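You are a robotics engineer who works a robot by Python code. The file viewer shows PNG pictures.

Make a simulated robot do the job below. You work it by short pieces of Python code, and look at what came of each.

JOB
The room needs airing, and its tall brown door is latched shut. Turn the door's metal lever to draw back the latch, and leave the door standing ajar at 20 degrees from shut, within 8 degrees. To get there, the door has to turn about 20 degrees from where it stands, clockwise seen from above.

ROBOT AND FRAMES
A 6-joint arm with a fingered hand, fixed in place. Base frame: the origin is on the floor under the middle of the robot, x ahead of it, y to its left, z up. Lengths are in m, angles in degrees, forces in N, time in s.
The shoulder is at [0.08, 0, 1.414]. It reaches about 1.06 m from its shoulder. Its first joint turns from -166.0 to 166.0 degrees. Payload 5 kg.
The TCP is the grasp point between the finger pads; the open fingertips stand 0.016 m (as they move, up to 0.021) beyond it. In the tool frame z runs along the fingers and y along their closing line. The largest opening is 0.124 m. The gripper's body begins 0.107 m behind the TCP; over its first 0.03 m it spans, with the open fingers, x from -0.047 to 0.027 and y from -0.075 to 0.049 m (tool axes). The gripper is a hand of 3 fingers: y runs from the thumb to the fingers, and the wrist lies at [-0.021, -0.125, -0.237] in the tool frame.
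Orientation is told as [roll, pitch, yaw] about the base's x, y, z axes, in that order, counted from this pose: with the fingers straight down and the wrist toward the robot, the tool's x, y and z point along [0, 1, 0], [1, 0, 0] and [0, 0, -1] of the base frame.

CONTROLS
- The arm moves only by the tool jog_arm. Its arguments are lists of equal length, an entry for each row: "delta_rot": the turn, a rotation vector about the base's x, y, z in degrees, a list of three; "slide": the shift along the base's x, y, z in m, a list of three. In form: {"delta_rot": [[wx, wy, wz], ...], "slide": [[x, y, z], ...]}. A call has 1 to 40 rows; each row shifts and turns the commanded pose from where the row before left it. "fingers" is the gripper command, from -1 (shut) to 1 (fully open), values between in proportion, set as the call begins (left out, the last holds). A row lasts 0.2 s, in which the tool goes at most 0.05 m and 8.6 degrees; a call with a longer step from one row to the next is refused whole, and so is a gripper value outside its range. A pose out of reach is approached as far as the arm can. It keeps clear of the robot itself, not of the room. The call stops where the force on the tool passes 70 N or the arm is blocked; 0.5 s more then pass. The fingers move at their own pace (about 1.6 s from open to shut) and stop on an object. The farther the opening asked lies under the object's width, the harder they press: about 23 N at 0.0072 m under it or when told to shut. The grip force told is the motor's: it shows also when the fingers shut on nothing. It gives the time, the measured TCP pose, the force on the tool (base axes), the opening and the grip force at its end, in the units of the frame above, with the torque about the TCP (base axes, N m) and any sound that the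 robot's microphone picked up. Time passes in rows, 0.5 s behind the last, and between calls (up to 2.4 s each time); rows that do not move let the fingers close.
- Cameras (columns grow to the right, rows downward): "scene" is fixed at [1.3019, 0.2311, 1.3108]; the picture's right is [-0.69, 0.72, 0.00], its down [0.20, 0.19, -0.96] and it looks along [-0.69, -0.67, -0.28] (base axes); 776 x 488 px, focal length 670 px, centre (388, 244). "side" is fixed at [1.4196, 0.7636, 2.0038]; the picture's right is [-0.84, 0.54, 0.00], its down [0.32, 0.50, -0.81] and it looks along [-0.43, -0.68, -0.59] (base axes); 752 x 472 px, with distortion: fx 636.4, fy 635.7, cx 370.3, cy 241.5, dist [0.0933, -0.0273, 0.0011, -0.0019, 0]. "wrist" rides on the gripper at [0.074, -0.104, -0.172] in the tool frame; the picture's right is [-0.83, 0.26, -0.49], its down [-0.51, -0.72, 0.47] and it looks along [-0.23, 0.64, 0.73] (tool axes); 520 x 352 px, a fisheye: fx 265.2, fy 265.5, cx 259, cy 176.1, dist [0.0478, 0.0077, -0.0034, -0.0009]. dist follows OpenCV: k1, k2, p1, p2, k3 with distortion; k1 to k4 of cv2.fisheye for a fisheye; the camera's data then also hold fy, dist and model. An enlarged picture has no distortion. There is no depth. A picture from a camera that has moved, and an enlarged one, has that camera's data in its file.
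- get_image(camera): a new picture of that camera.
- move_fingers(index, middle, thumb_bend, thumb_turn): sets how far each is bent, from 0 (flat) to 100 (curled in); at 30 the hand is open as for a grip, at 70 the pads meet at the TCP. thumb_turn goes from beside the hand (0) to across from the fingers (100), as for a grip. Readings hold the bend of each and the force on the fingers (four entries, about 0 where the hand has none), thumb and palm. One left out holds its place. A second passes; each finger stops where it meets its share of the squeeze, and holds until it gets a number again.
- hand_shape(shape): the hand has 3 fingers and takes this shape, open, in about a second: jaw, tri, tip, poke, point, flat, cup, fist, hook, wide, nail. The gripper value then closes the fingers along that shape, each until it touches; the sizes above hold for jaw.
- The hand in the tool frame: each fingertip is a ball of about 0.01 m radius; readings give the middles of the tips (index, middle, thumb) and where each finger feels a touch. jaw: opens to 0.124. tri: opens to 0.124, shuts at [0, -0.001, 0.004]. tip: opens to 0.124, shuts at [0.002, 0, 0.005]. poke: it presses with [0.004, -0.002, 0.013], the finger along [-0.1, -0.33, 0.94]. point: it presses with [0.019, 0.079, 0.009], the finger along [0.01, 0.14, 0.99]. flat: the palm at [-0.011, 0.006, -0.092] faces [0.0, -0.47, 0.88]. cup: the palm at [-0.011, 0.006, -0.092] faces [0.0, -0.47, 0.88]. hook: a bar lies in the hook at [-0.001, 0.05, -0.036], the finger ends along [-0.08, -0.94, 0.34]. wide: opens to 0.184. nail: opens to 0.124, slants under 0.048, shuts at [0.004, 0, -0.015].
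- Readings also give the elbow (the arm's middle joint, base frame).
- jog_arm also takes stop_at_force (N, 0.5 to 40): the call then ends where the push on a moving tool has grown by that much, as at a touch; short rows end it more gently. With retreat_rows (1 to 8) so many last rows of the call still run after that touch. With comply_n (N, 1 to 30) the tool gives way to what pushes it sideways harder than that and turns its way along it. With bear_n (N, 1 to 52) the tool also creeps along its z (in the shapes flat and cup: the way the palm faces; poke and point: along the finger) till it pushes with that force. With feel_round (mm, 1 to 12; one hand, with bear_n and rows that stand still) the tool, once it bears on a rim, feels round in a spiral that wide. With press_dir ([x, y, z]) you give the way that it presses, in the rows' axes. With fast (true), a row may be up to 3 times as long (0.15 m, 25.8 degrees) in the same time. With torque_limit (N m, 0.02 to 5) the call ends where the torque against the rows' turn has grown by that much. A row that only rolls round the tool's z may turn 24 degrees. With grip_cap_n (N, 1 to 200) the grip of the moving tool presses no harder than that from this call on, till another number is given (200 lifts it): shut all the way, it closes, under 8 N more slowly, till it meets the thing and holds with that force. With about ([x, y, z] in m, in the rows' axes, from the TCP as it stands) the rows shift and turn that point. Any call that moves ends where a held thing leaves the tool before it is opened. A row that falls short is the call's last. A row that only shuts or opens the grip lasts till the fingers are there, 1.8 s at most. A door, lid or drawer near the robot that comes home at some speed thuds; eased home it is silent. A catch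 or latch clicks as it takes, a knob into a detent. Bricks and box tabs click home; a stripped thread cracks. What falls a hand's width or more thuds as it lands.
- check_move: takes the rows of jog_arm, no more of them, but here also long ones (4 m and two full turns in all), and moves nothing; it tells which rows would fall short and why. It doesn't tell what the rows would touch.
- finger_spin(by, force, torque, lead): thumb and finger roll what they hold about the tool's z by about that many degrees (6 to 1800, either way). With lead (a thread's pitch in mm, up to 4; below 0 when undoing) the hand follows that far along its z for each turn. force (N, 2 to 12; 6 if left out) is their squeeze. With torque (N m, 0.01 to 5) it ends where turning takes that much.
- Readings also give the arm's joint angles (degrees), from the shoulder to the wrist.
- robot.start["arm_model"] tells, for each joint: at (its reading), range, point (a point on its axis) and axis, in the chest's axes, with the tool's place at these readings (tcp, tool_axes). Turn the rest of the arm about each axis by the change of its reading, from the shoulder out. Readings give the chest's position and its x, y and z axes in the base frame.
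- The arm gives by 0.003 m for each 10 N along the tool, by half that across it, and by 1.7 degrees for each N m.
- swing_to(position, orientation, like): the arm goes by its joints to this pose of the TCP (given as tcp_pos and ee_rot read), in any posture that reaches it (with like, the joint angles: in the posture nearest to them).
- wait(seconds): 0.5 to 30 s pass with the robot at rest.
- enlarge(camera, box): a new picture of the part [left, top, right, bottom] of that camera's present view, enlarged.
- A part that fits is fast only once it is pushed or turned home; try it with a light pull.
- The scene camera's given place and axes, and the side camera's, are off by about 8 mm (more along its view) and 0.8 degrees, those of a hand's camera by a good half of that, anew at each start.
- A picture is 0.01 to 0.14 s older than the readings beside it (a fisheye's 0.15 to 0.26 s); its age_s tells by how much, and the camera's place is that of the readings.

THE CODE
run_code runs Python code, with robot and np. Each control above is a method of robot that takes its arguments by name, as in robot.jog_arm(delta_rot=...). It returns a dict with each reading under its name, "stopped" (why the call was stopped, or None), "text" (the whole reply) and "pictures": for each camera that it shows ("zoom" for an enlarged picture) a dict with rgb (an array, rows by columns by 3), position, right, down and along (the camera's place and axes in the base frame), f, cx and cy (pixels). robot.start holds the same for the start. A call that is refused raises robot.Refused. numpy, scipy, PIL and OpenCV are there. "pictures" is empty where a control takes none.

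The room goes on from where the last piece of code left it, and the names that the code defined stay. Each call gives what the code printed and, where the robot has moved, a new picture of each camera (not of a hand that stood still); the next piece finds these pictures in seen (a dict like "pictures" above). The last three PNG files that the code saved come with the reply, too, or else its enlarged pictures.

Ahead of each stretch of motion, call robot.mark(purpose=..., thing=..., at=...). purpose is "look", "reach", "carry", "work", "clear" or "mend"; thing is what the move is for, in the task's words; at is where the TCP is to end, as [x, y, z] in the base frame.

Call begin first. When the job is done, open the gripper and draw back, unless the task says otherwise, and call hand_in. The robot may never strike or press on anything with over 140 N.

Request:
begin()

```text
The code runs in /workdir/runs/start0.
time_s: 0.0
tcp_pos: [0.7378, -0.247, 1.1319]
ee_rot: [-0.1, 0.1, 0.0]
ft_force: [0.4, 0.8, 0.4]
torque: [0.02, -0.03, 0.0]
gripper_width: 0.1232
grip_force: 0.1
shape: jaw
bend: [30.0, 30.0, 30.0, 97.0]
finger forces: [0.0, 0.1, 0.0, 0.0, 0.0, 0.0]
fingertips: [[0.0083, 0.0707, 0.004], [-0.0163, 0.0721, 0.0056], [0.0004, -0.0721, 0.0023]]
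joint angles: [26.7, 42.7, 0.0, 92.8, 16.0, -101.0, -18.7]
elbow: [0.3566, -0.1418, 1.1349]
chest position: [-0.0001, 0.0005, 1.4133]
chest axes: [[1.0, 0.0, 0.0], [0.0, 1.0, 0.0], [0.0, 0.0, 1.0]]
at 0 s; pictures: scene, wrist, side
```

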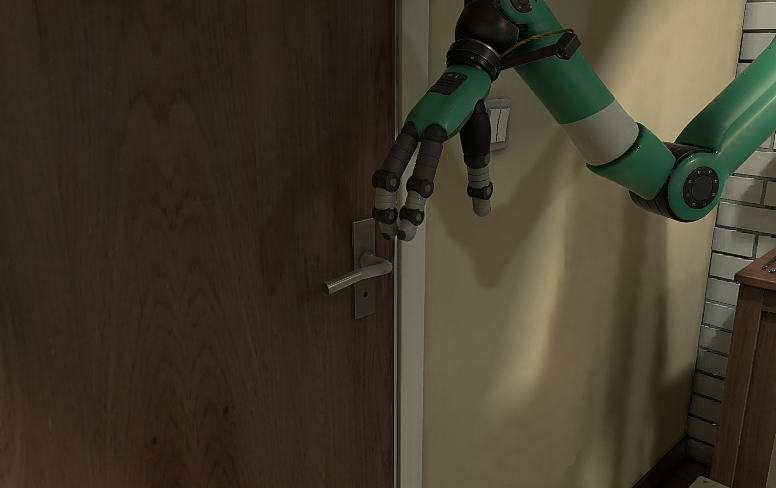

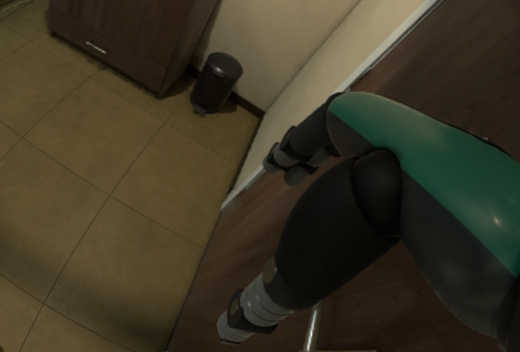

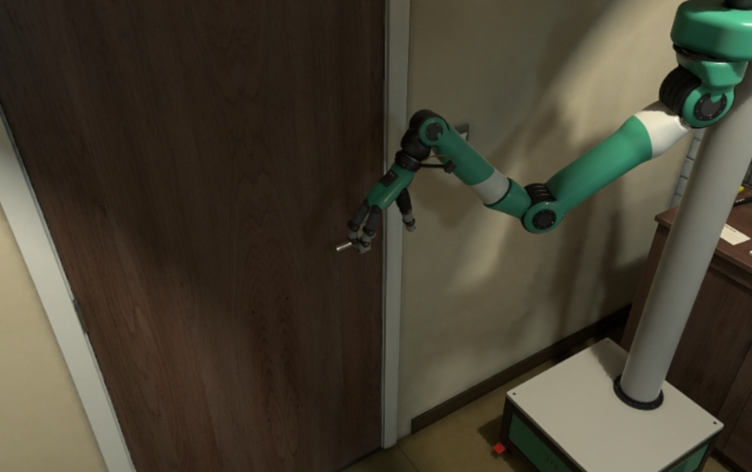

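```python
import json
print(robot.start.keys())
print(robot.start['arm_model'])
for k,v in robot.start['pictures'].items():
    print(k,{a:(b if a!='rgb' else b.shape) for a,b in v.items()})
z1=robot.enlarge(camera='scene',box=[300,200,430,330])
z2=robot.enlarge(camera='side',box=[310,200,420,290])
z3=robot.enlarge(camera='wrist',box=[240,260,380,352])
for z in (z1,z2,z3):
    print({a:(b if a!='rgb' else b.shape) for a,b in z['pictures']['zoom'].items()})
```

```text
dict_keys(['stopped', 'text', 'time_s', 'tcp_pos', 'ee_rot', 'ft_force', 'torque', 'gripper_width', 'grip_force', 'shape', 'bend', 'finger forces', 'fingertips', 'joint angles', 'elbow', 'chest position', 'chest axes', 'pictures', 'arm_model'])
{'at': [26.72, 42.67, 0.0, 92.76, 16.0, -101.04, -18.71], 'range': [[-164.0, 164.0], [-66.0, 124.0], [0.0, 0.0], [2.0, 147.0], [-164.0, 164.0], [-115.0, 55.0], [-172.0, 172.0]], 'point': [[0.08, 0.0001, 0.1069], [0.08, 0.0, 0.0002], [0.1553, -0.0379, -0.0913], [0.3572, -0.1395, -0.2781], [0.4562, -0.1894, -0.222], [0.6131, -0.2683, -0.0437], [0.6552, -0.2684, -0.0996]], 'axis': [[0.0, 0.0, -1.0], [-0.4496, -0.8932, 0.0], [0.0, 0.0, 0.0], [-0.4496, -0.8932, 0.0], [0.6268, -0.3155, 0.7124], [-0.2569, -0.9469, -0.1934], [0.602, -0.0002, -0.7985]], 'slides': [False, False, False, False, False, False, False], 'tcp': [0.738, -0.247, -0.2811], 'tool_axes': [[0.0007, 1.0, 0.0002], [1.0, -0.0007, 0.0002], [0.0002, 0.0002, -1.0]]}
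scene {'position': array([1.3019, 0.2311, 1.3108]), 'right': array([-0.695,  0.719,  0.   ]), 'down': array([ 0.1978,  0.1912, -0.9614]), 'along': array([-0.6913, -0.6682, -0.2751]), 'f': 670.4, 'cx': 388.0, 'cy': 244.0, 'age_s': 0.1, 'rgb': (488, 776, 3)}
wrist {'position': array([ 0.6323, -0.1753,  1.3029]), 'right': array([ 0.261 , -0.8308,  0.4916]), 'down': array([-0.7211, -0.5063, -0.4728]), 'along': array([ 0.6418, -0.2311, -0.7312]), 'f': 265.2, 'cx': 259.0, 'cy': 176.1, 'fy': 265.5, 'dist': array([ 0.0478,  0.0077, -0.0034, -0.0009]), 'model': 'fisheye', 'age_s': 0.153, 'rgb': (352, 520, 3)}
side {'position': array([1.4196, 0.7636, 2.0038]), 'right': array([-0.8436,  0.5369,  0.    ]), 'down': array([ 0.3151,  0.4951, -0.8097]), 'along': array([-0.4348, -0.6831, -0.5868]), 'f': 636.4, 'cx': 370.3, 'cy': 241.5, 'fy': 635.7, 'dist': array([ 0.0933, -0.0273,  0.0011, -0.0019,  0.    ]), 'model': 'radial', 'age_s': 0.105, 'rgb': (472, 752, 3)}
{'position': array([1.3019, 0.2311, 1.3108]), 'right': array([-0.695,  0.719,  0.   ]), 'down': array([ 0.1978,  0.1912, -0.9614]), 'along': array([-0.6913, -0.6682, -0.2751]), 'f': 2516.5, 'cx': 474.3, 'cy': 165.2, 'age_s': 0.1, 'rgb': (488, 776, 3)}
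{'position': array([1.4196, 0.7636, 2.0038]), 'right': array([-0.8436,  0.5369,  0.    ]), 'down': array([ 0.3151,  0.4951, -0.8097]), 'along': array([-0.4348, -0.6831, -0.5868]), 'f': 3334.3, 'cx': 403.4, 'cy': 217.4, 'age_s': 0.105, 'rgb': (472, 752, 3)}
{'position': array([ 0.6323, -0.1753,  1.3029]), 'right': array([ 0.261 , -0.8308,  0.4916]), 'down': array([-0.7211, -0.5063, -0.4728]), 'along': array([ 0.6418, -0.2311, -0.7312]), 'f': 808.3, 'cx': 66.3, 'cy': -201.3, 'age_s': 0.153, 'rgb': (520, 520, 3)}
at 0 s; pictures: 002_zoom.png, 003_zoom.png, 004_zoom.png
```

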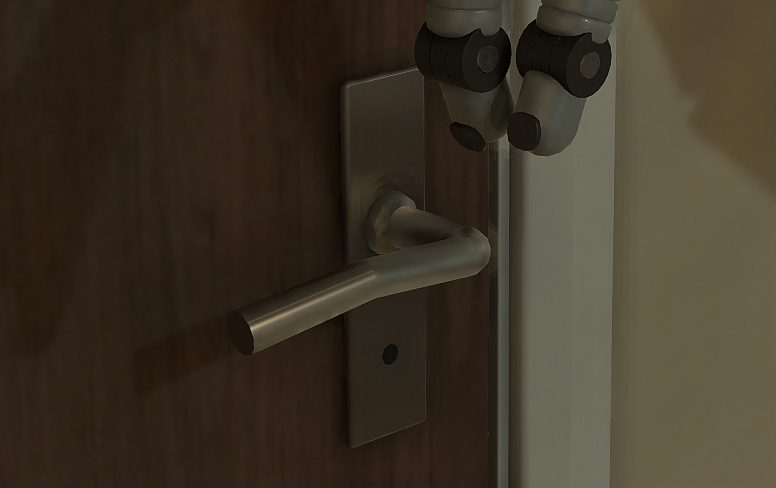

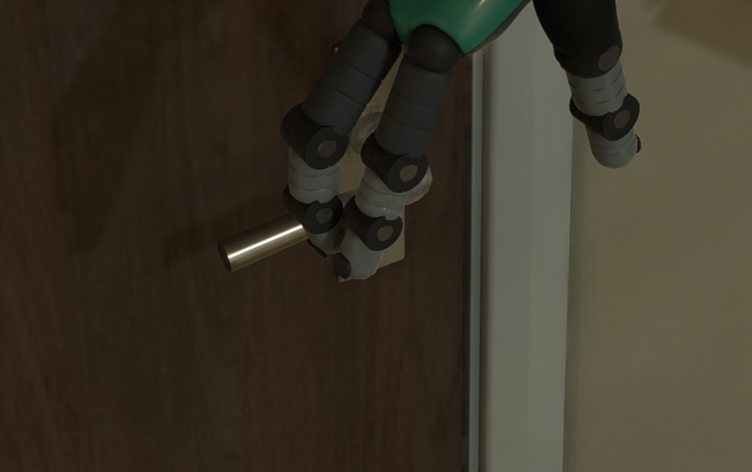

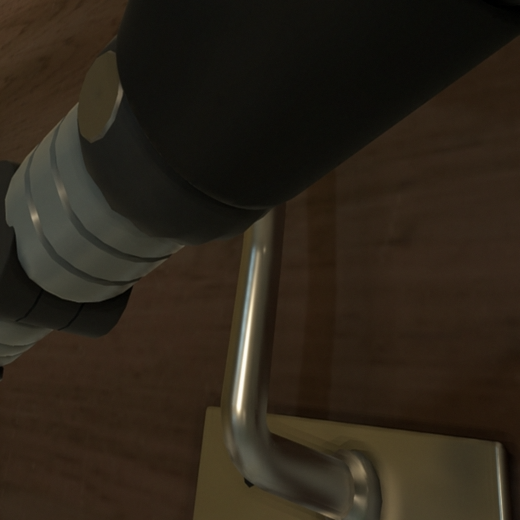

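```python
import cv2
from PIL import Image
S0=robot.start['pictures']
Z1=z1['pictures']['zoom'];Z2=z2['pictures']['zoom'];Z3=z3['pictures']['zoom']
def ray(c,u,v):
    m=c.get('model')
    fy=c.get('fy',c['f'])
    if m is None:
        x=(u-c['cx'])/c['f'];y=(v-c['cy'])/fy
    else:
        K=np.array([[c['f'],0,c['cx']],[0,fy,c['cy']],[0,0,1.]])
        p=np.array([[[u,v]]],float)
        if m=='fisheye': x,y=cv2.fisheye.undistortPoints(p,K,np.array(c['dist'],float))[0,0]
        else: x,y=cv2.undistortPoints(p,K,np.array(c['dist'],float))[0,0]
    d=np.array(c['along'])+x*np.array(c['right'])+y*np.array(c['down'])
    return np.array(c['position'],float),d/np.linalg.norm(d)
def proj(c,P):
    P=np.atleast_2d(P)-np.array(c['position'])
    Q=np.stack([P@c['right'],P@c['down'],P@c['along']],1)
    m=c.get('model');fy=c.get('fy',c['f'])
    K=np.array([[c['f'],0,c['cx']],[0,fy,c['cy']],[0,0,1.]])
    if m=='fisheye': return cv2.fisheye.projectPoints(Q[None],np.zeros(3),np.zeros(3),K,np.array(c['dist'],float))[0][0]
    return cv2.projectPoints(Q,np.zeros(3),np.zeros(3),K,np.array(c['dist'],float) if m else None)[0][:,0]
def tri(*rs):
    A=np.zeros((3,3));b=np.zeros(3)
    for o,d in rs:
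        M=np.eye(3)-np.outer(d,d);A+=M;b+=M@o
    p=np.linalg.solve(A,b)
    return p,[float(np.linalg.norm(np.cross(p-o,d))) for o,d in rs]
np.set_printoptions(precision=4,suppress=True)
print('tip',tri(ray(Z1,240,333),ray(Z2,225,256)))
print('elbow',tri(ray(Z1,470,252),ray(Z3,247,455)))
print('elbow',tri(ray(Z1,470,252),ray(Z3,247,455),ray(Z2,415,182)))
print('plate BR',tri(ray(Z1,426,420),ray(Z2,404,259)))
print('plate BL',tri(ray(Z1,352,447),ray(Z2,341,282),ray(Z3,207,407)))
print('plate TL',tri(ray(Z1,346,84),ray(Z2,336,48),ray(Z3,503,443)))
print('rose',tri(ray(Z1,394,222),ray(Z3,362,492)))
z4=robot.enlarge(camera='side',box=[0,220,200,472])
z5=robot.enlarge(camera='side',box=[280,360,460,472])
z6=robot.enlarge(camera='wrist',box=[130,130,330,352])
```

```text
tip (array([ 0.7845, -0.387 ,  1.0256]), [0.006471747034023603, 0.006471747034023728])
elbow (array([ 0.6612, -0.3972,  1.0245]), [0.006276400006318765, 0.006276400006318646])
elbow (array([ 0.6643, -0.3997,  1.0226]), [0.009064505816545127, 0.004977250600177251, 0.006771608212318254])
plate BR (array([ 0.6555, -0.4273,  0.9464]), [0.0061841818036688445, 0.00618418180366891])
plate BL (array([ 0.6838, -0.4444,  0.9378]), [0.008859101521940962, 0.005277886033236902, 0.005463348121424563])
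plate TL (array([ 0.6844, -0.4442,  1.0858]), [0.00960148784095786, 0.0057587679371011455, 0.006359163405344176])
rose (array([ 0.6621, -0.4393,  1.03  ]), [0.009297936515733362, 0.00929793651573318])
at 0 s; pictures: 005_zoom.png, 006_zoom.png, 007_zoom.png
```

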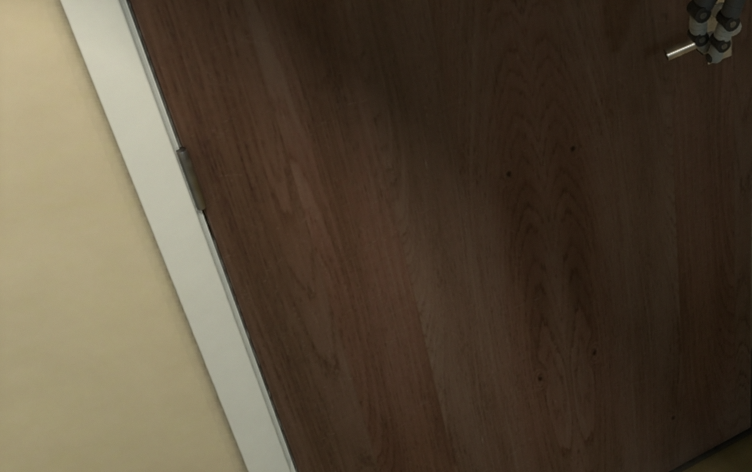

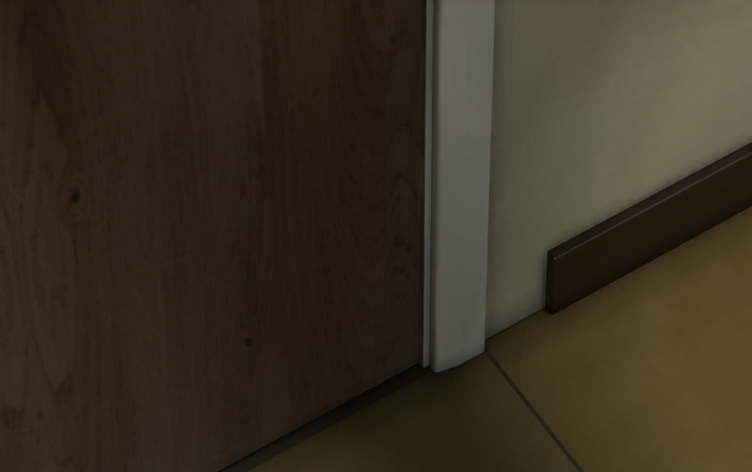

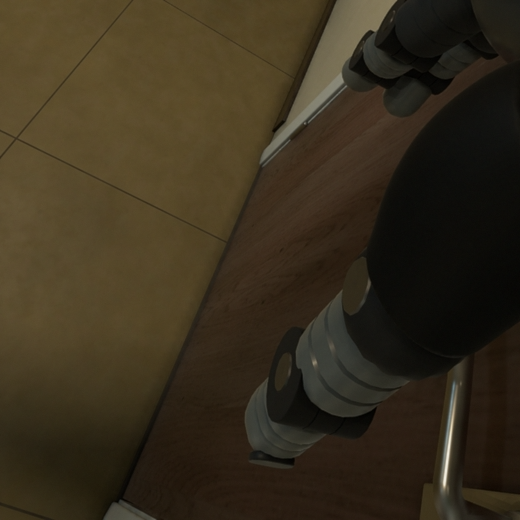

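```python
from scipy.spatial.transform import Rotation as Rot
R0=np.array([[0,1,0],[1,0,0],[0,0,-1.]]).T
def Rtool(e): return Rot.from_euler('xyz',e,degrees=True).as_matrix()@R0
Z4=z4['pictures']['zoom'];Z5=z5['pictures']['zoom'];Z6=z6['pictures']['zoom']
st=robot.start
tips=np.array(st['tcp_pos'])+np.array(st['fingertips'])@Rtool(st['ee_rot']).T
print(tips)
def onplane(r,ax,val):
    o,d=r; return o+d*(val-o[ax])/d[ax]
for n,(c,u,v) in dict(s_corner=(Z5,421,364),s_bot=(Z5,222,470),s_skirt1=(Z5,552,314),s_skirt2=(Z5,751,207),w_hinge=(Z6,262,166),w_latch=(Z6,122,498),tileA=(Z5,486,350),tileA2=(Z5,582,471),wt=(Z6,18,138),wt2=(Z6,226,242),wt3=(Z6,133,0)).items():
    print(n,onplane(ray(c,u,v),2,0.0),onplane(ray(c,u,v),2,0.01))
z7=robot.enlarge(camera='scene',box=[360,150,510,260]);Z7=z7['pictures']['zoom']
def draw(c,pts,name,rad=None,gain=1.6):
    im=np.clip(c['rgb'].astype(float)*gain,0,255).astype(np.uint8).copy()
    for P in np.atleast_2d(pts):
        p=proj(c,P)[0]
        r=3 if rad is None else int(c['f']*rad/((P-c['position'])@c['along']))
        cv2.circle(im,(int(round(p[0])),int(round(p[1]))),r,(255,0,0),1)
        cv2.circle(im,(int(round(p[0])),int(round(p[1]))),1,(255,255,0),1)
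    Image.fromarray(im).save(name)
draw(Z7,tips,'a.png',0.01);draw(Z2,tips,'b.png',0.01);draw(Z6,tips,'c.png',0.01)
for c in (Z7,Z2,Z6): print(proj(c,tips))
```

```text
[[ 0.8085 -0.2387  1.1278]
 [ 0.8099 -0.2633  1.1262]
 [ 0.6657 -0.2466  1.1297]]
s_corner [ 0.5948 -0.4588  0.    ] [ 0.5989 -0.4527  0.01  ]
s_bot [ 0.7969 -0.4606  0.    ] [ 0.8    -0.4544  0.01  ]
s_skirt1 [ 0.4658 -0.44    0.    ] [ 0.4706 -0.434   0.01  ]
s_skirt2 [ 0.2377 -0.4383  0.    ] [ 0.2436 -0.4323  0.01  ]
w_hinge [ 1.3971 -0.4499  0.    ] [ 1.3912 -0.4478  0.01  ]
w_latch [ 0.603  -0.4581  0.    ] [ 0.6032 -0.4559  0.01  ]
tileA [ 0.5379 -0.4401  0.    ] [ 0.5423 -0.4341  0.01  ]
tileA2 [ 0.5381 -0.2947  0.    ] [ 0.5425 -0.2894  0.01  ]
wt [1.1462 0.116  0.    ] [1.1422 0.1137 0.01  ]
wt2 [ 1.1468 -0.4428  0.    ] [ 1.1428 -0.4407  0.01  ]
wt3 [1.685  0.1207 0.    ] [1.6769 0.1184 0.01  ]
[[201.1161 368.7209]
 [123.6948 357.7106]
 [542.3994 258.5448]]
[[351.9238 264.1339]
 [320.1377 240.0134]
 [607.3097 152.1228]]
[[359.8575  72.0917]
 [398.2097  96.5811]
 [280.9302 389.8808]]
at 0 s; pictures: a.png, b.png, c.png
```

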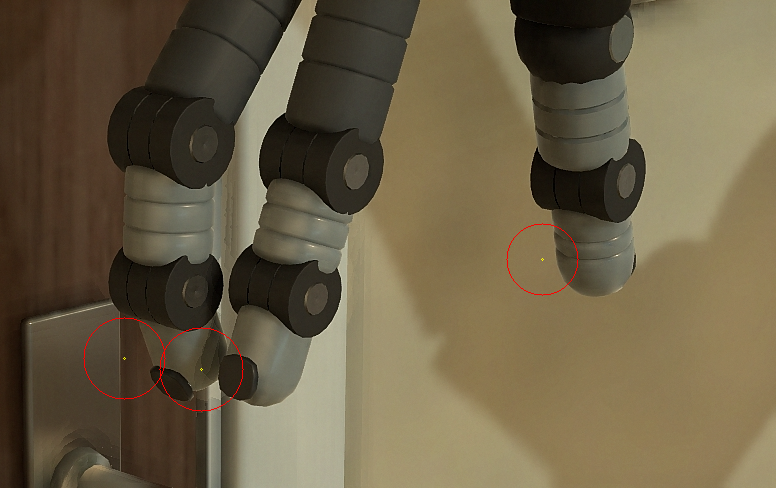

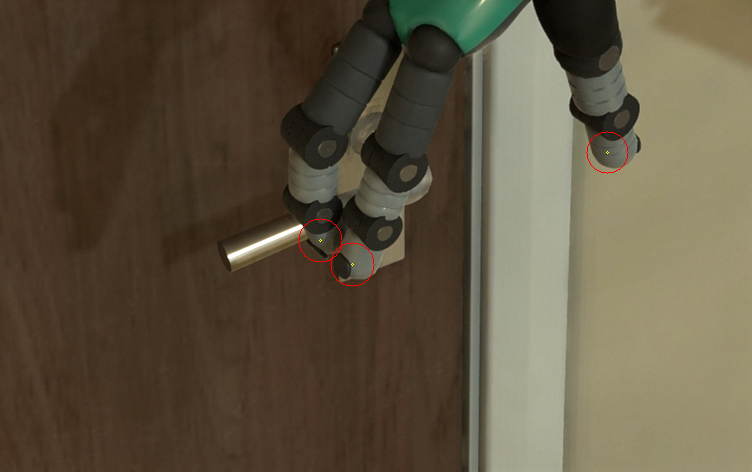

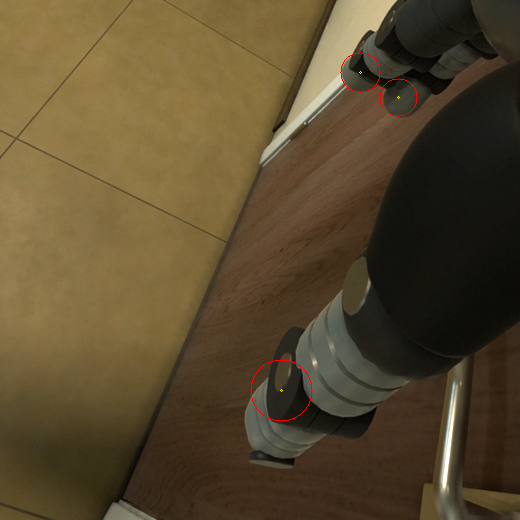

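```python
def sav(c,name,g=0.6,s=1):
    im=(255*(c['rgb']/255.)**g).astype(np.uint8)
    if s!=1: im=cv2.resize(im,None,fx=s,fy=s,interpolation=cv2.INTER_CUBIC)
    Image.fromarray(im).save(name)
Z8=robot.enlarge(camera='scene',box=[315,240,405,305])['pictures']['zoom']
Z9=robot.enlarge(camera='side',box=[325,205,400,265])['pictures']['zoom']
Z10=robot.enlarge(camera='wrist',box=[280,290,390,400])['pictures']['zoom'] if False else robot.enlarge(camera='wrist',box=[285,272,385,352])['pictures']['zoom']
sav(Z8,'a.png');sav(Z9,'b.png');sav(Z10,'c.png')
for c in (Z8,Z9,Z10): print(c['f'],c['cx'],c['cy'],c['rgb'].shape)
```

```text
5033.0 598.2 30.0 (488, 776, 3)
4996.9 436.9 286.8 (472, 752, 3)
1069.4 -109.3 -379.9 (520, 520, 3)
at 0 s; pictures: a.png, b.png, c.png
```

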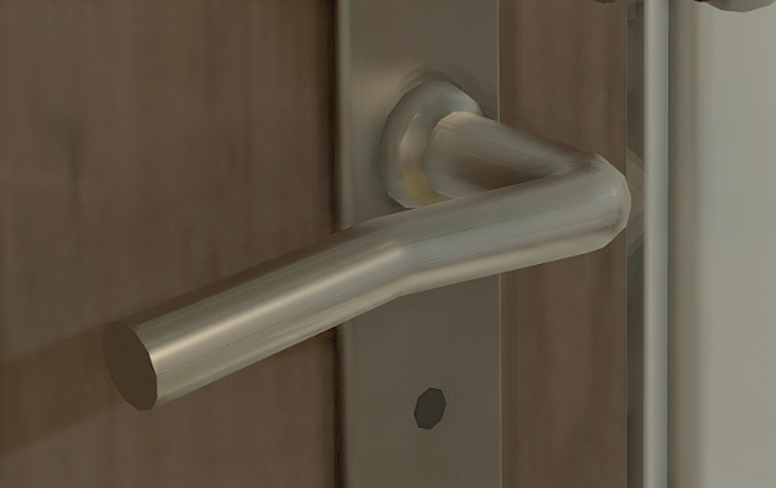

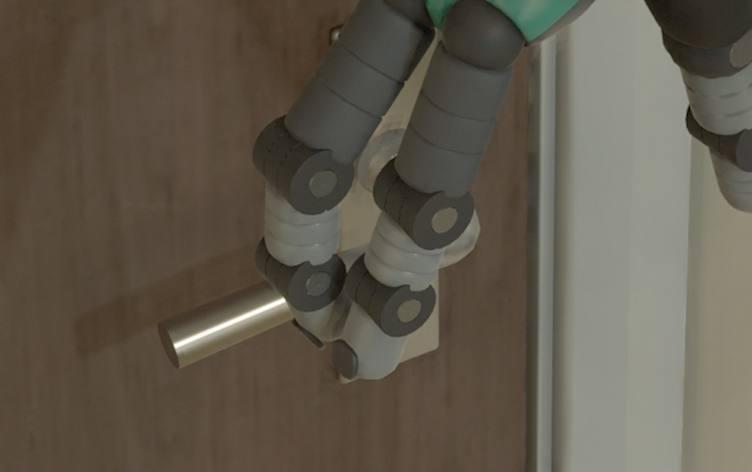

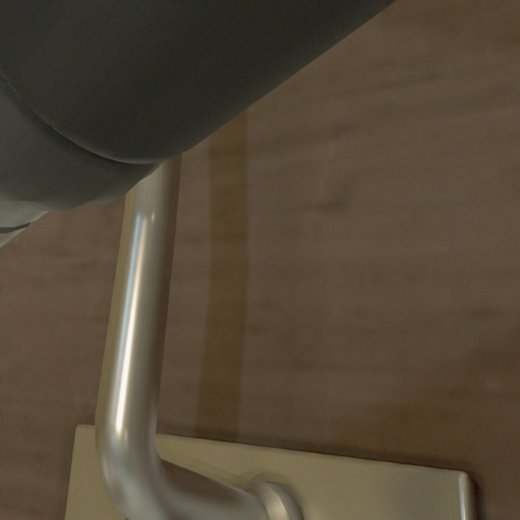

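```python
from scipy.optimize import least_squares
def corr(c,p):
    d=dict(c);R=Rot.from_rotvec(p[3:]).as_matrix()
    d['position']=np.array(c['position'])+p[:3]
    for k in('right','down','along'): d[k]=R@np.array(c[k])
    return d
# camera idx: 0 scene,1 side,2 wrist
names=['yd','xp','zp','ye','xk','yk','zk','xt','yt','zt','pw','pzt','pzb','xe','xh','zh1','zh2']
x0=dict(yd=-0.45,xp=0.665,zp=1.025,ye=-0.395,xk=0.725,yk=-0.39,zk=1.025,xt=0.785,yt=-0.39,zt=1.025,pw=0.02,pzt=1.086,pzb=0.938,xe=0.6,xh=1.4,zh1=1.05,zh2=0.95)
def obs(g):
    yp=g['yd']+0.005
    return [
 (0,Z7,(267,368),tips[0],0.002),(0,Z7,(187,357),tips[1],0.002),(0,Z7,(596,260),tips[2],0.002),
 (1,Z2,(360,258),tips[0],0.002),(1,Z2,(324,236),tips[1],0.002),(1,Z2,(612,145),tips[2],0.002),
 (2,Z6,(360,72),tips[0],0.002),(2,Z6,(402,97),tips[1],0.002),(2,Z6,(277,420),tips[2],0.004),
 (0,Z8,(131,366),[g['xt'],g['yt'],g['zt']],0.0005),(1,Z9,(169,343),[g['xt'],g['yt'],g['zt']],0.0005),
 (0,Z8,(585,202),[g['xp'],g['ye'],g['zp']],0.001),(1,Z9,(447,232),[g['xp'],g['ye'],g['zp']],0.001),(2,Z3,(250,455),[g['xp'],g['ye'],g['zp']],0.002),
 (0,Z8,(398,256),[g['xk'],g['yk'],g['zk']],0.001),(2,Z10,(152,200),[g['xk'],g['yk'],g['zk']],0.003),
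 (0,Z1,(352,447),[g['xp']+g['pw'],yp,g['pzb']],0.001),(1,Z9,(342,382),[g['xp']+g['pw'],yp,g['pzb']],0.001),(2,Z10,(78,426),[g['xp']+g['pw'],yp,g['pzb']],0.001),
 (0,Z1,(346,84),[g['xp']+g['pw'],yp,g['pzt']],0.001),(1,Z9,(335,30),[g['xp']+g['pw'],yp,g['pzt']],0.001),(2,Z10,(466,472),[g['xp']+g['pw'],yp,g['pzt']],0.001),
 (0,Z1,(426,420),[g['xp']-g['pw'],yp,g['pzb']],0.001),(1,Z9,(438,347),[g['xp']-g['pw'],yp,g['pzb']],0.001),
 (0,Z8,(430,140),[g['xp'],yp,g['zp']],0.0015),
 (1,Z5,(421,364),[g['xe'],g['yd'],0.01],0.004),(2,Z6,(122,498),[g['xe'],g['yd'],0.01],0.005),
 (2,Z6,(262,166),[g['xh'],g['yd'],0.01],0.008),
 (1,Z4,(181,150),[g['xh'],g['yd']+0.006,g['zh1']],0.003),(1,Z4,(202,210),[g['xh'],g['yd']+0.006,g['zh2']],0.003)]
def res(x):
    g=dict(zip(names,x[18:]));r=[]
    for ci,c,uv,P,s in obs(g):
        o,d=ray(corr(c,x[6*ci:6*ci+6]),*uv)
        r+=list(np.cross(np.array(P)-o,d)/s)
    # vertical door edge in scene
    for uv in [(394,5),(394,485)]:
        o,d=ray(corr(S0['scene'],x[:6]),*uv); n=np.cross(d,[0,0,1]);n/=np.linalg.norm(n)
        r.append((np.array([g['xe'],g['yd'],1])-o)@n/0.003)
    for ci,(a,b) in enumerate([(0.006,0.5),(0.006,0.5),(0.003,0.3)]):
        r+=list(x[6*ci:6*ci+3]/a)+list(x[6*ci+3:6*ci+6]/np.radians(b))
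    return np.array(r)
sol=least_squares(res,np.r_[np.zeros(18),[x0[n] for n in names]],x_scale=0.01)
C=np.linalg.inv(sol.jac.T@sol.jac);sd=np.sqrt(np.diag(C))
G=dict(zip(names,sol.x[18:]));CP=sol.x[:18].reshape(3,6)
print(sol.cost*2,len(sol.fun));print(CP[:,:3],np.degrees(CP[:,3:]))
for n,s in zip(names,sd[18:]): print(n,round(G[n],4),round(s,4))
print(np.round(np.linalg.norm(sol.fun[:90].reshape(-1,3),axis=1),1))
for P,px in (([G['xt'],G['yt'],G['zt']],90),([G['xk'],G['yk'],G['zk']],82)):
    print('dia',px/Z8['f']*((np.array(P)-Z8['position'])@Z8['along']))
```

```text
33.68993849137272 110
[[ 0.0074 -0.0029  0.0021]
 [ 0.0008  0.0024 -0.0031]
 [ 0.0044 -0.0001 -0.0048]] [[-0.0575 -0.1887  0.6088]
 [-0.2021 -0.1425 -0.0405]
 [-0.0379  0.0174 -0.0295]]
yd -0.457 0.0023
xp 0.6696 0.0016
zp 1.019 0.0017
ye -0.4086 0.0023
xk 0.7326 0.0026
yk -0.3927 0.003
zk 1.0278 0.002
xt 0.7827 0.0021
yt -0.4066 0.0031
zt 1.0164 0.0021
pw 0.02 0.0005
pzt 1.0816 0.0015
pzb 0.9333 0.0019
xe 0.6044 0.0031
xh 1.3901 0.0031
zh1 1.0969 0.0055
zh2 1.0036 0.0058
[0.4 0.1 0.7 1.  0.3 0.8 0.6 0.3 1.1 0.1 0.1 0.4 2.7 0.8 0.4 1.1 0.5 0.6
 0.6 1.3 0.8 0.8 0.1 0.9 2.1 0.2 0.6 1.1 0.1 0. ]
dia 0.015486745421626714
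dia 0.014470954288853132
at 0 s; pictures: none, as the robot has not moved
```

```python
AM=robot.start['arm_model'];chest=np.array(st['chest position'])
qa=np.array(AM['at']);AP=np.array(AM['point'])+chest;AX=np.array(AM['axis']);rng=np.array(AM['range'])
T0p=np.array(AM['tcp'])+chest;T0R=np.array(AM['tool_axes']).T
def fk(q,full=False):
    R=np.eye(3);t=np.zeros(3);pts=[]
    for i in range(7):
        pts.append(R@AP[i]+t)
        if i==2: continue
        Ri=Rot.from_rotvec(AX[i]/np.linalg.norm(AX[i])*np.radians(q[i]-qa[i])).as_matrix()
        t=R@(AP[i]-Ri@AP[i])+t;R=R@Ri
    return (R@T0p+t,R@T0R,np.array(pts)) if full else (R@T0p+t,R@T0R)
idx=[0,1,3,4,5,6]
def ik(p,R,q0):
    def f(x):
        q=np.zeros(7);q[idx]=x;pp,RR=fk(q)
        return np.r_[(pp-p)*1000,np.degrees(Rot.from_matrix(RR@R.T).as_rotvec())*3]
    s=least_squares(f,np.clip(np.array(q0)[idx],rng[idx,0]+.01,rng[idx,1]-.01),bounds=(rng[idx,0],rng[idx,1]))
    q=np.zeros(7);q[idx]=s.x;return q,np.linalg.norm(s.fun)
def rv(ax,a): return Rot.from_rotvec(np.array(ax,float)*np.radians(a)).as_matrix()
def graspR(phi,skew):
    f=np.radians(phi);z=np.array([0,-np.cos(f),-np.sin(f)]);y=np.array([0,-np.sin(f),np.cos(f)])
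    return np.c_[np.cross(y,z),y,z]@rv([0,1,0],skew)
PIV=np.array([0.6696,-0.407,1.019]);HNG=np.array([1.392,-0.450,0])
def pose(p,R,lev,door):
    A=rv([0,1,0],lev);B=rv([0,0,-1],door)
    return B@(A@(p-PIV)+PIV-HNG)+HNG,B@A@R
pg=np.array([0.750,-0.407,1.019])
np.set_printoptions(precision=3,suppress=True,linewidth=150)
for phi in (25,35,45,55):
  for sk in (0,15,25,35):
    R=graspR(phi,sk);q=qa.copy();out=[]
    for lev,door in ((0,0),(25,0),(45,0),(40,4),(0,6),(0,20)):
        q,e=ik(*pose(pg,R,lev,door),q);out.append(str(np.round(q[idx]).astype(int).tolist())+('!%d'%e if e>1 else ''))
    print(phi,sk,' '.join(out))
```

```text
25 0 [12, 45, 28, -105, -82, 109] [12, 45, 24, -107, -78, 89] [13, 41, 29, -106, -73, 68] [8, 51, 12, -104, -83, 79]!2 [6, 54, 12, -101, -93, 114]!7 [-6, 58, 12, -90, -102, 110]!59
25 15 [14, 31, 54, -107, -65, 109] [15, 29, 57, -100, -60, 81] [15, 28, 59, -92, -58, 57] [10, 30, 55, -94, -67, 63] [7, 35, 46, -105, -79, 108] [-6, 55, 12, -95, -99, 118]!31
25 25 [17, 25, 62, -109, -55, 115] [17, 23, 67, -95, -49, 80] [17, 23, 70, -82, -49, 51] [12, 24, 68, -87, -58, 60] [9, 28, 57, -107, -69, 112] [-6, 53, 12, -100, -97, 124]!14
25 35 [20, 21, 67, -115, -45, 125] [20, 19, 75, -90, -38, 81] [20, 20, 78, -69, -41, 45] [14, 20, 77, -78, -49, 57] [11, 22, 64, -110, -59, 118] [-6, 48, 19, -105, -94, 128]
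35 0 [12, 41, 44, -93, -78, 96] [12, 46, 30, -95, -78, 80] [12, 53, 12, -97, -78, 71] [8, 54, 12, -94, -84, 75]!5 [6, 48, 30, -92, -90, 102] [-5, 60, 12, -82, -102, 111]!47
35 15 [15, 29, 63, -92, -63, 98] [14, 31, 59, -87, -64, 72] [14, 33, 56, -84, -65, 53] [9, 35, 52, -85, -73, 60] [7, 33, 56, -93, -77, 100] [-6, 58, 12, -87, -99, 119]!20
35 25 [17, 24, 70, -93, -53, 103] [17, 26, 70, -81, -54, 71] [16, 28, 68, -74, -58, 48] [11, 28, 66, -78, -66, 57] [9, 27, 66, -94, -67, 104] [-6, 56, 12, -92, -97, 126]!3
35 35 [20, 20, 74, -96, -43, 111] [20, 21, 77, -75, -44, 71] [19, 23, 76, -63, -52, 44] [13, 23, 76, -70, -58, 55] [11, 21, 71, -96, -58, 110] [-6, 41, 38, -97, -90, 120]
45 0 [13, 40, 53, -81, -77, 85] [13, 49, 31, -84, -80, 74] [13, 56, 12, -87, -80, 67]!7 [9, 57, 12, -84, -85, 71]!10 [7, 45, 43, -82, -89, 91] [-4, 63, 12, -74, -101, 111]!35
45 15 [15, 30, 69, -78, -64, 88] [15, 35, 60, -76, -69, 66] [14, 39, 50, -76, -73, 52] [10, 40, 48, -77, -79, 59] [8, 33, 64, -81, -77, 92] [-5, 61, 12, -79, -98, 120]!8
45 25 [17, 24, 75, -77, -55, 92] [17, 29, 70, -70, -61, 65] [16, 33, 64, -68, -67, 48] [11, 33, 63, -71, -73, 56] [9, 27, 72, -81, -68, 96] [-6, 48, 34, -84, -95, 116]
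45 35 [20, 20, 79, -77, -44, 98] [19, 24, 78, -63, -52, 65] [19, 28, 74, -59, -61, 45] [13, 28, 74, -64, -67, 55] [11, 21, 77, -82, -58, 102] [-6, 39, 49, -88, -88, 116]
55 0 [15, 41, 58, -70, -79, 77] [14, 53, 28, -75, -82, 70] [13, 59, 12, -78, -81, 63]!15 [10, 60, 12, -75, -86, 69]!17 [8, 44, 51, -72, -89, 84] [-3, 66, 12, -65, -100, 111]!24
55 15 [17, 31, 73, -65, -68, 79] [16, 39, 59, -66, -74, 63] [15, 46, 42, -70, -79, 53] [11, 46, 42, -69, -84, 60] [9, 33, 69, -70, -79, 86] [-4, 56, 27, -72, -99, 113]
55 25 [19, 26, 80, -62, -58, 82] [17, 32, 70, -60, -68, 62] [17, 38, 59, -62, -74, 49] [12, 38, 59, -64, -80, 57] [11, 27, 77, -69, -70, 90] [-5, 45, 47, -76, -95, 111]
55 35 [21, 21, 83, -60, -48, 87] [20, 27, 78, -54, -60, 62] [19, 33, 70, -54, -70, 47] [14, 32, 71, -58, -74, 56] [12, 22, 82, -68, -61, 95] [-5, 37, 57, -79, -88, 114]
at 0 s; pictures: none, as the robot has not moved
```

```python
RG=graspR(45,25)
def prof(n,a=0.25):
    t=(np.arange(n)+.5)/n;v=np.minimum(1,np.minimum(t,1-t)/a);v=np.sin(v*np.pi/2)
    return np.cumsum(v)/v.sum()
def rows(p,R,poses):
    dr=[];sl=[]
    for pp,RR in poses:
        sl.append((pp-p).tolist());dr.append(np.degrees(Rot.from_matrix(RR@R.T).as_rotvec()).tolist());p,R=pp,RR
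    return dict(delta_rot=dr,slide=sl)
def line(p,R,p1,R1,n,a=0.25):
    w=Rot.from_matrix(R1@R.T).as_rotvec()
    return [(p+(p1-p)*s,Rot.from_rotvec(w*s).as_matrix()@R) for s in prof(n,a)]
cp=np.array(st['tcp_pos']);cR=Rtool(st['ee_rot'])
LG=np.array([0.747,-0.407,1.020])
pre=LG-0.05*RG[:,2]
P1=line(cp,cR,pre,RG,17,0.2)
r1=rows(cp,cR,P1)
print(pre,np.linalg.norm(r1['delta_rot'],axis=1).max(),np.linalg.norm(r1['slide'],axis=1).max())
print(robot.check_move(**r1)['text'])
q=qa.copy()
for p,R in P1:
    q,e=ik(p,R,q);pts=fk(q,True)[2]
    cam=p+R@np.array([0.074,-0.104,-0.172]);fin=p+R@np.array([-0.016,0.08,0.005])
    print(np.round(q[idx]),round(e,1),'wrist',pts[5],'cam',cam,'fin',fin)
```

```text
[ 0.726 -0.375  1.052] 6.300469837806885 0.010387982638769723
every row is in reach
fingertips at the last pose, as now bent (base frame): [[0.736, -0.425, 1.103], [0.714, -0.434, 1.095], [0.727, -0.326, 1.0]]
[  27.   42.   94.   15. -100.  -18.] 0.0 wrist [ 0.609 -0.266  1.367] cam [ 0.633 -0.172  1.301] fin [ 0.817 -0.267  1.127]
[ 27.  40.  96.  14. -98. -16.] 0.0 wrist [ 0.599 -0.262  1.358] cam [ 0.63  -0.169  1.292] fin [ 0.816 -0.277  1.127]
[ 27.  37.  99.  11. -94. -13.] 0.0 wrist [ 0.585 -0.254  1.345] cam [ 0.628 -0.166  1.279] fin [ 0.813 -0.291  1.126]
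[ 26.  34. 102.   8. -89. -10.] 0.0 wrist [ 0.572 -0.245  1.329] cam [ 0.627 -0.162  1.265] fin [ 0.809 -0.306  1.126]
[ 26.  31. 104.   4. -84.  -6.] 0.0 wrist [ 0.562 -0.235  1.312] cam [ 0.627 -0.159  1.251] fin [ 0.804 -0.321  1.126]
[ 25.  28. 106.  -0. -79.  -2.] 0.0 wrist [ 0.554 -0.224  1.295] cam [ 0.629 -0.156  1.236] fin [ 0.798 -0.336  1.125]
[ 25.  26. 107.  -5. -74.   4.] 0.0 wrist [ 0.548 -0.213  1.277] cam [ 0.633 -0.153  1.222] fin [ 0.791 -0.349  1.125]
[ 24.  24. 107. -11. -69.   9.] 0.0 wrist [ 0.545 -0.202  1.258] cam [ 0.638 -0.151  1.208] fin [ 0.784 -0.363  1.124]
[ 22.  22. 107. -17. -65.  16.] 0.0 wrist [ 0.545 -0.192  1.238] cam [ 0.645 -0.15   1.193] fin [ 0.776 -0.375  1.122]
[ 21.  20. 106. -24. -61.  24.] 0.0 wrist [ 0.547 -0.181  1.219] cam [ 0.653 -0.149  1.18 ] fin [ 0.768 -0.387  1.121]
[ 20.  19. 104. -32. -57.  33.] 0.0 wrist [ 0.552 -0.172  1.199] cam [ 0.662 -0.15   1.166] fin [ 0.759 -0.398  1.118]
[ 19.  18. 102. -41. -55.  43.] 0.0 wrist [ 0.559 -0.163  1.18 ] cam [ 0.673 -0.151  1.153] fin [ 0.75  -0.408  1.116]
[ 18.  18.  99. -50. -54.  54.] 0.0 wrist [ 0.568 -0.155  1.16 ] cam [ 0.684 -0.154  1.141] fin [ 0.74  -0.418  1.112]
[ 17.  18.  95. -59. -55.  65.] 0.0 wrist [ 0.58  -0.149  1.142] cam [ 0.697 -0.158  1.129] fin [ 0.731 -0.426  1.109]
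[ 16.  19.  91. -66. -56.  75.] 0.0 wrist [ 0.593 -0.144  1.125] cam [ 0.708 -0.163  1.12 ] fin [ 0.722 -0.433  1.105]
[ 15.  20.  88. -71. -58.  82.] 0.0 wrist [ 0.602 -0.142  1.113] cam [ 0.717 -0.167  1.113] fin [ 0.716 -0.438  1.102]
[ 15.  20.  87. -73. -59.  84.] 0.0 wrist [ 0.606 -0.141  1.109] cam [ 0.72  -0.169  1.111] fin [ 0.713 -0.44   1.101]
at 0 s; pictures: scene, wrist, side
```

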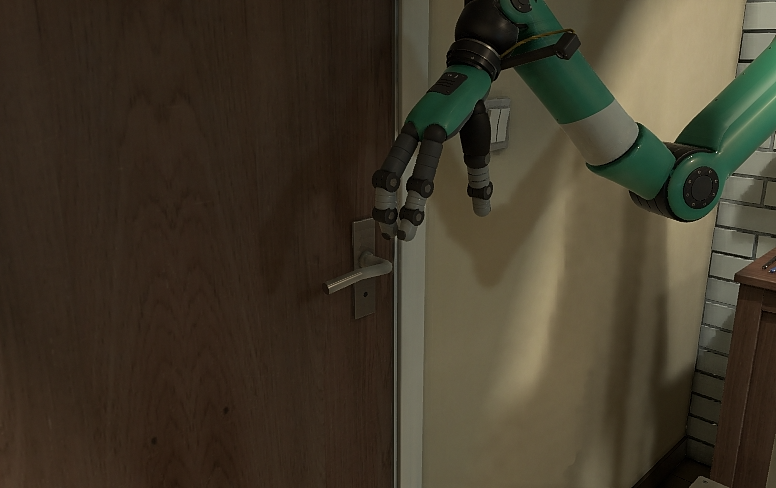

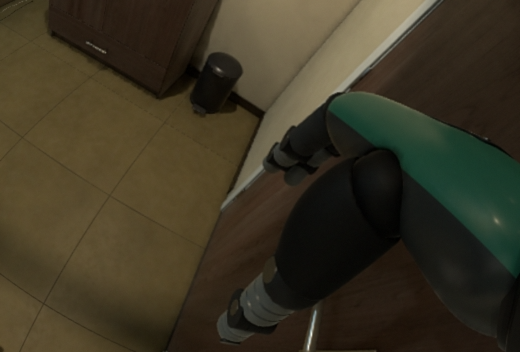

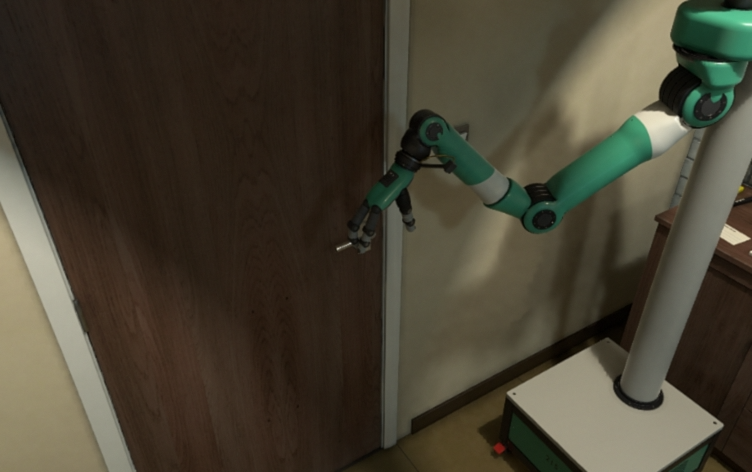

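```python
def show(r):
    print(r['text'])
robot.mark(purpose='reach',thing="the door's metal lever",at=LG.tolist())
r=robot.jog_arm(fingers=-0.32,**r1);cp,cR=P1[-1];show(r)
rA=r
Za=robot.enlarge(camera='scene',box=[300,200,440,320])['pictures']['zoom']
Zb=robot.enlarge(camera='side',box=[315,195,415,275])['pictures']['zoom']
W=r['pictures']['wrist'];u,v=proj(W,LG)[0];print(u,v)
Zc=robot.enlarge(camera='wrist',box=[int(u-80),int(v-80),int(u+80),int(min(352,v+80))])['pictures']['zoom']
sav(Za,'a.png');sav(Zb,'b.png');sav(Zc,'c.png')
```

```text
time_s: 3.9
tcp_pos: [0.7264, -0.3742, 1.0521]
ee_rot: [25.3, -45.1, -90.1]
ft_force: [1.1, 1.0, 0.1]
torque: [-0.01, 0.01, 0.0]
gripper_width: 0.042
grip_force: 0.1
shape: jaw
bend: [57.0, 56.0, 56.0, 100.0]
finger forces: [0.0, 0.0, 0.0, 0.0, 0.1, 0.0]
fingertips: [[0.0081, 0.0301, 0.0053], [-0.0153, 0.0305, 0.0047], [0.0003, -0.0322, 0.0027]]
joint angles: [15.0, 20.4, 0.0, 86.8, -72.9, -58.7, 84.0]
elbow: [0.259, -0.0489, 1.0385]
joints allow a turn about the tool's z of: [110.0, -230.0]
chest position: [-0.0001, 0.0005, 1.4133]
chest axes: [[1.0, 0.0, 0.0], [0.0, 1.0, 0.0], [0.0, 0.0, 1.0]]
Traceback (most recent call last):
  File "code8", line 9, in <module>
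    W=r['pictures']['wrist'];u,v=proj(W,LG)[0];print(u,v)
      ~~~~~~~~~~~~~^^^^^^^^^
KeyError: 'wrist'
at 4 s; pictures: scene, wrist, side, 015_zoom.png, 016_zoom.png
```

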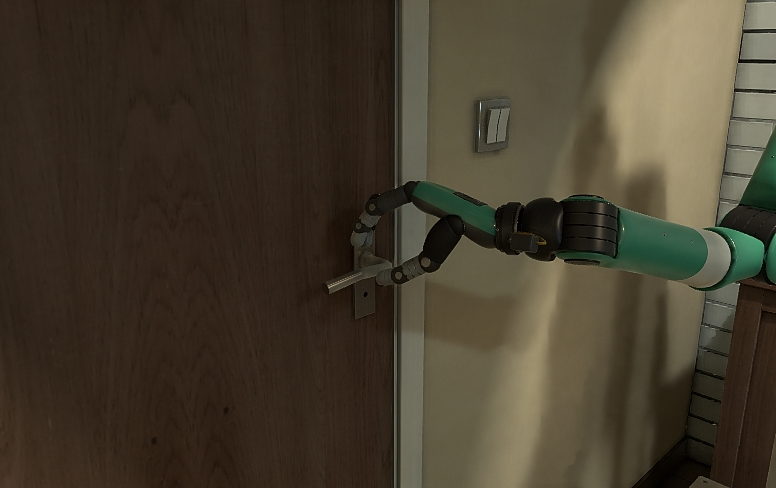

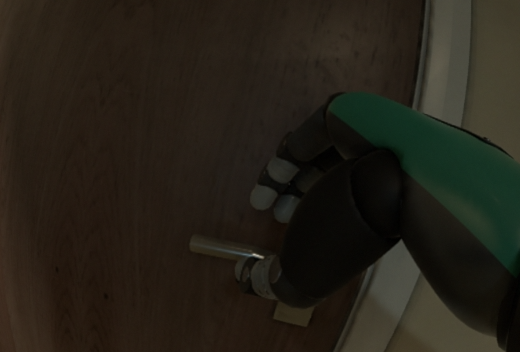

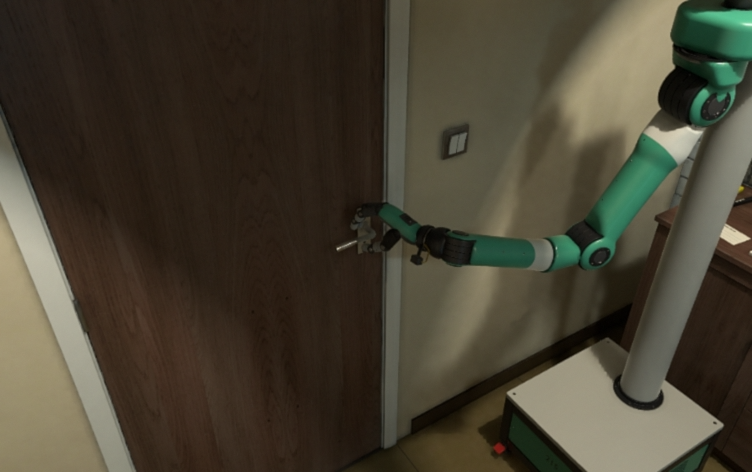

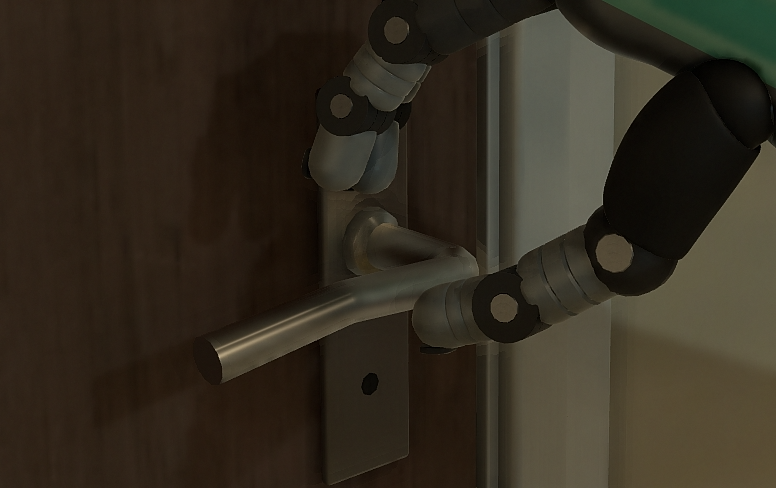

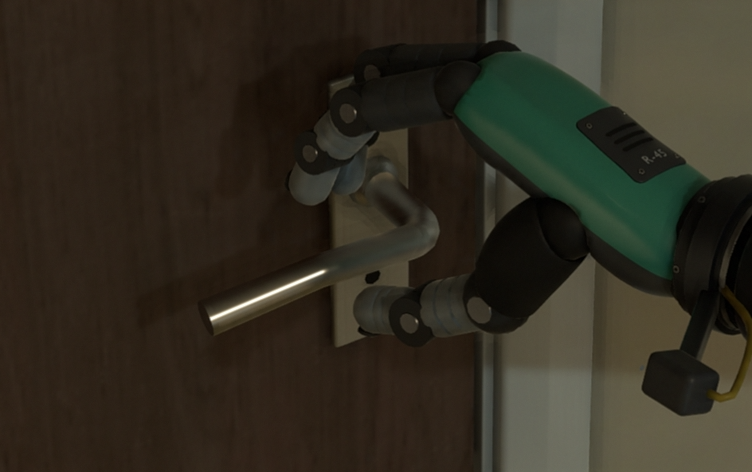

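```python
W=seen['wrist']
Zc=robot.enlarge(camera='wrist',box=[175,170,335,330])['pictures']['zoom']
tipsA=np.array(rA['tcp_pos'])+np.array(rA['fingertips'])@Rtool(rA['ee_rot']).T
lv=[[G['xt'],G['yt'],G['zt']],[G['xp'],G['ye'],G['zp']],LG]
pts=np.r_[tipsA,lv]
draw(corr(Za,CP[0]),pts,'a.png',0.009,2);draw(corr(Zb,CP[1]),pts,'b.png',0.009,2);draw(Zc,pts,'c.png',0.009,3)
for c in (corr(Za,CP[0]),corr(Zb,CP[1]),Zc): print(proj(c,pts).round())
```

```text
[[335. 169.]
 [368. 171.]
 [448. 325.]
 [208. 361.]
 [453. 273.]
 [290. 324.]]
[[306. 190.]
 [340. 179.]
 [376. 316.]
 [206. 316.]
 [419. 229.]
 [275. 283.]]
[[276.  88.]
 [340. 122.]
 [243. 292.]
 [101. 208.]
 [440. 299.]
 [207. 228.]]
at 4 s; pictures: a.png, b.png, c.png
```

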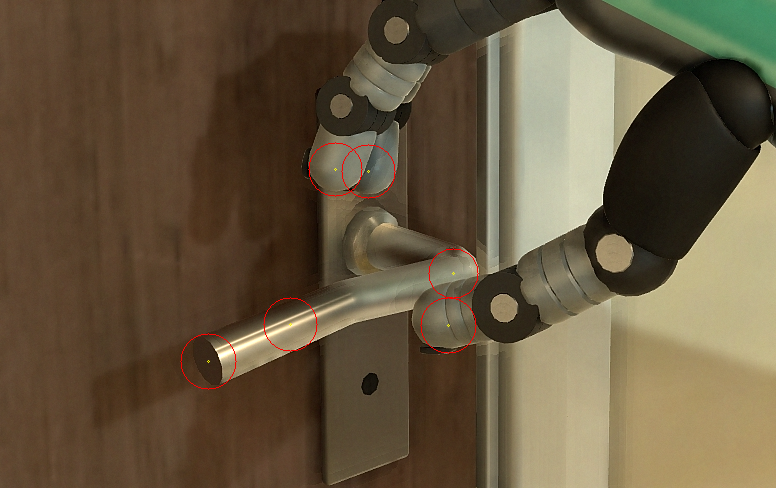

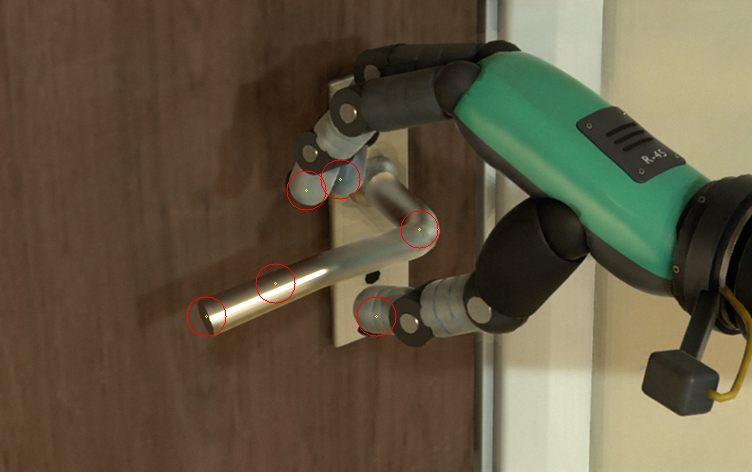

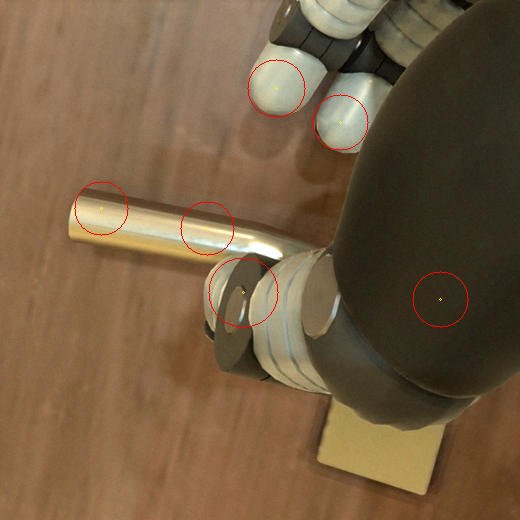

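```python
RA0=Rtool(st['ee_rot']);RA1=Rtool(rA['ee_rot'])
def camfix(ci,c,x):
    if ci<2: return corr(c,x[6*ci:6*ci+6])
    R=RA0 if ci==2 else RA1
    return corr(c,np.r_[R@x[12:15],R@x[15:18]])
def obs2(g):
    yp=g['yd']+0.005
    o=[a for a in obs(g) if not (a[0]==2 and a[2]==(152,200))]
    return o+[
 (0,Za,(335,165),tipsA[0],0.001),(0,Za,(372,167),tipsA[1],0.001),(0,Za,(442,317),tipsA[2],0.002),
 (1,Zb,(308,186),tipsA[0],0.001),(1,Zb,(344,176),tipsA[1],0.001),(1,Zb,(374,308),tipsA[2],0.002),
 (3,Zc,(277,89),tipsA[0],0.001),(3,Zc,(343,124),tipsA[1],0.001),(3,Zc,(236,296),tipsA[2],0.003),
 (3,Zc,(77,214),[g['xt'],g['yt'],g['zt']],0.001),
 (1,Zb,(327,268),[g['xk'],g['yk'],g['zk']],0.001),(3,Zc,(243,246),[g['xk'],g['yk'],g['zk']],0.002),
 (1,Zb,(419,230),[g['xp'],g['ye'],g['zp']],0.001),
 (3,Zc,(318,459),[g['xp']+g['pw'],yp,g['pzb']],0.001),(3,Zc,(425,494),[g['xp']-g['pw'],yp,g['pzb']],0.001)]
def res2(x):
    g=dict(zip(names,x[18:]));r=[]
    for ci,c,uv,P,s in obs2(g):
        o,d=ray(camfix(ci,c,x),*uv)
        r+=list(np.cross(np.array(P)-o,d)/s)
    for uv in [(394,5),(394,485)]:
        o,d=ray(corr(S0['scene'],x[:6]),*uv); n=np.cross(d,[0,0,1]);n/=np.linalg.norm(n)
        r.append((np.array([g['xe'],g['yd'],1])-o)@n/0.003)
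    for ci,(a,b) in enumerate([(0.006,0.5),(0.006,0.5),(0.003,0.3)]):
        r+=list(x[6*ci:6*ci+3]/a)+list(x[6*ci+3:6*ci+6]/np.radians(b))
    return np.array(r)
sol2=least_squares(res2,np.r_[np.zeros(18),[G[n] for n in names]],x_scale=0.01)
sd=np.sqrt(np.diag(np.linalg.inv(sol2.jac.T@sol2.jac)))
G2=dict(zip(names,sol2.x[18:]));CP2=sol2.x[:18].reshape(3,6)
np.set_printoptions(precision=4)
print(sol2.cost*2,len(sol2.fun));print(CP2[:,:3],np.degrees(CP2[:,3:]))
for n,s in zip(names,sd[18:]): print(n,round(G2[n],4),round(s,4))
no=len(obs2(G2));print(np.round(np.linalg.norm(sol2.fun[:3*no].reshape(-1,3),axis=1),1))
```

```text
56.08702340570631 152
[[ 0.0053 -0.0027  0.0038]
 [ 0.0008  0.0046 -0.0029]
 [-0.0025  0.006   0.0071]] [[ 0.0992 -0.3069  0.7442]
 [-0.1058 -0.0401  0.1454]
 [-0.0269  0.1136  0.0851]]
yd -0.4566 0.0014
xp 0.6707 0.0008
zp 1.0176 0.0011
ye -0.4084 0.0015
xk 0.7305 0.0015
yk -0.3939 0.0022
zk 1.0264 0.0015
xt 0.7864 0.0008
yt -0.4024 0.0013
zt 1.0175 0.0009
pw 0.0201 0.0004
pzt 1.0804 0.001
pzb 0.9322 0.0013
xe 0.6055 0.0027
xh 1.3923 0.0029
zh1 1.0928 0.0052
zh2 0.9991 0.0055
[0.4 0.2 1.  0.5 0.8 0.3 0.4 0.4 0.8 0.4 0.8 0.8 3.  0.5 1.  0.3 0.4 0.6 1.1 0.5 0.8 0.2 0.7 2.3 0.8 0.9 1.2 0.1 0.  0.3 1.  1.3 0.3 0.8 1.2 0.3 0.6
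 0.9 0.9 1.7 1.7 0.6 0.4 0.8]
at 4 s; pictures: none, as the robot has not moved
```

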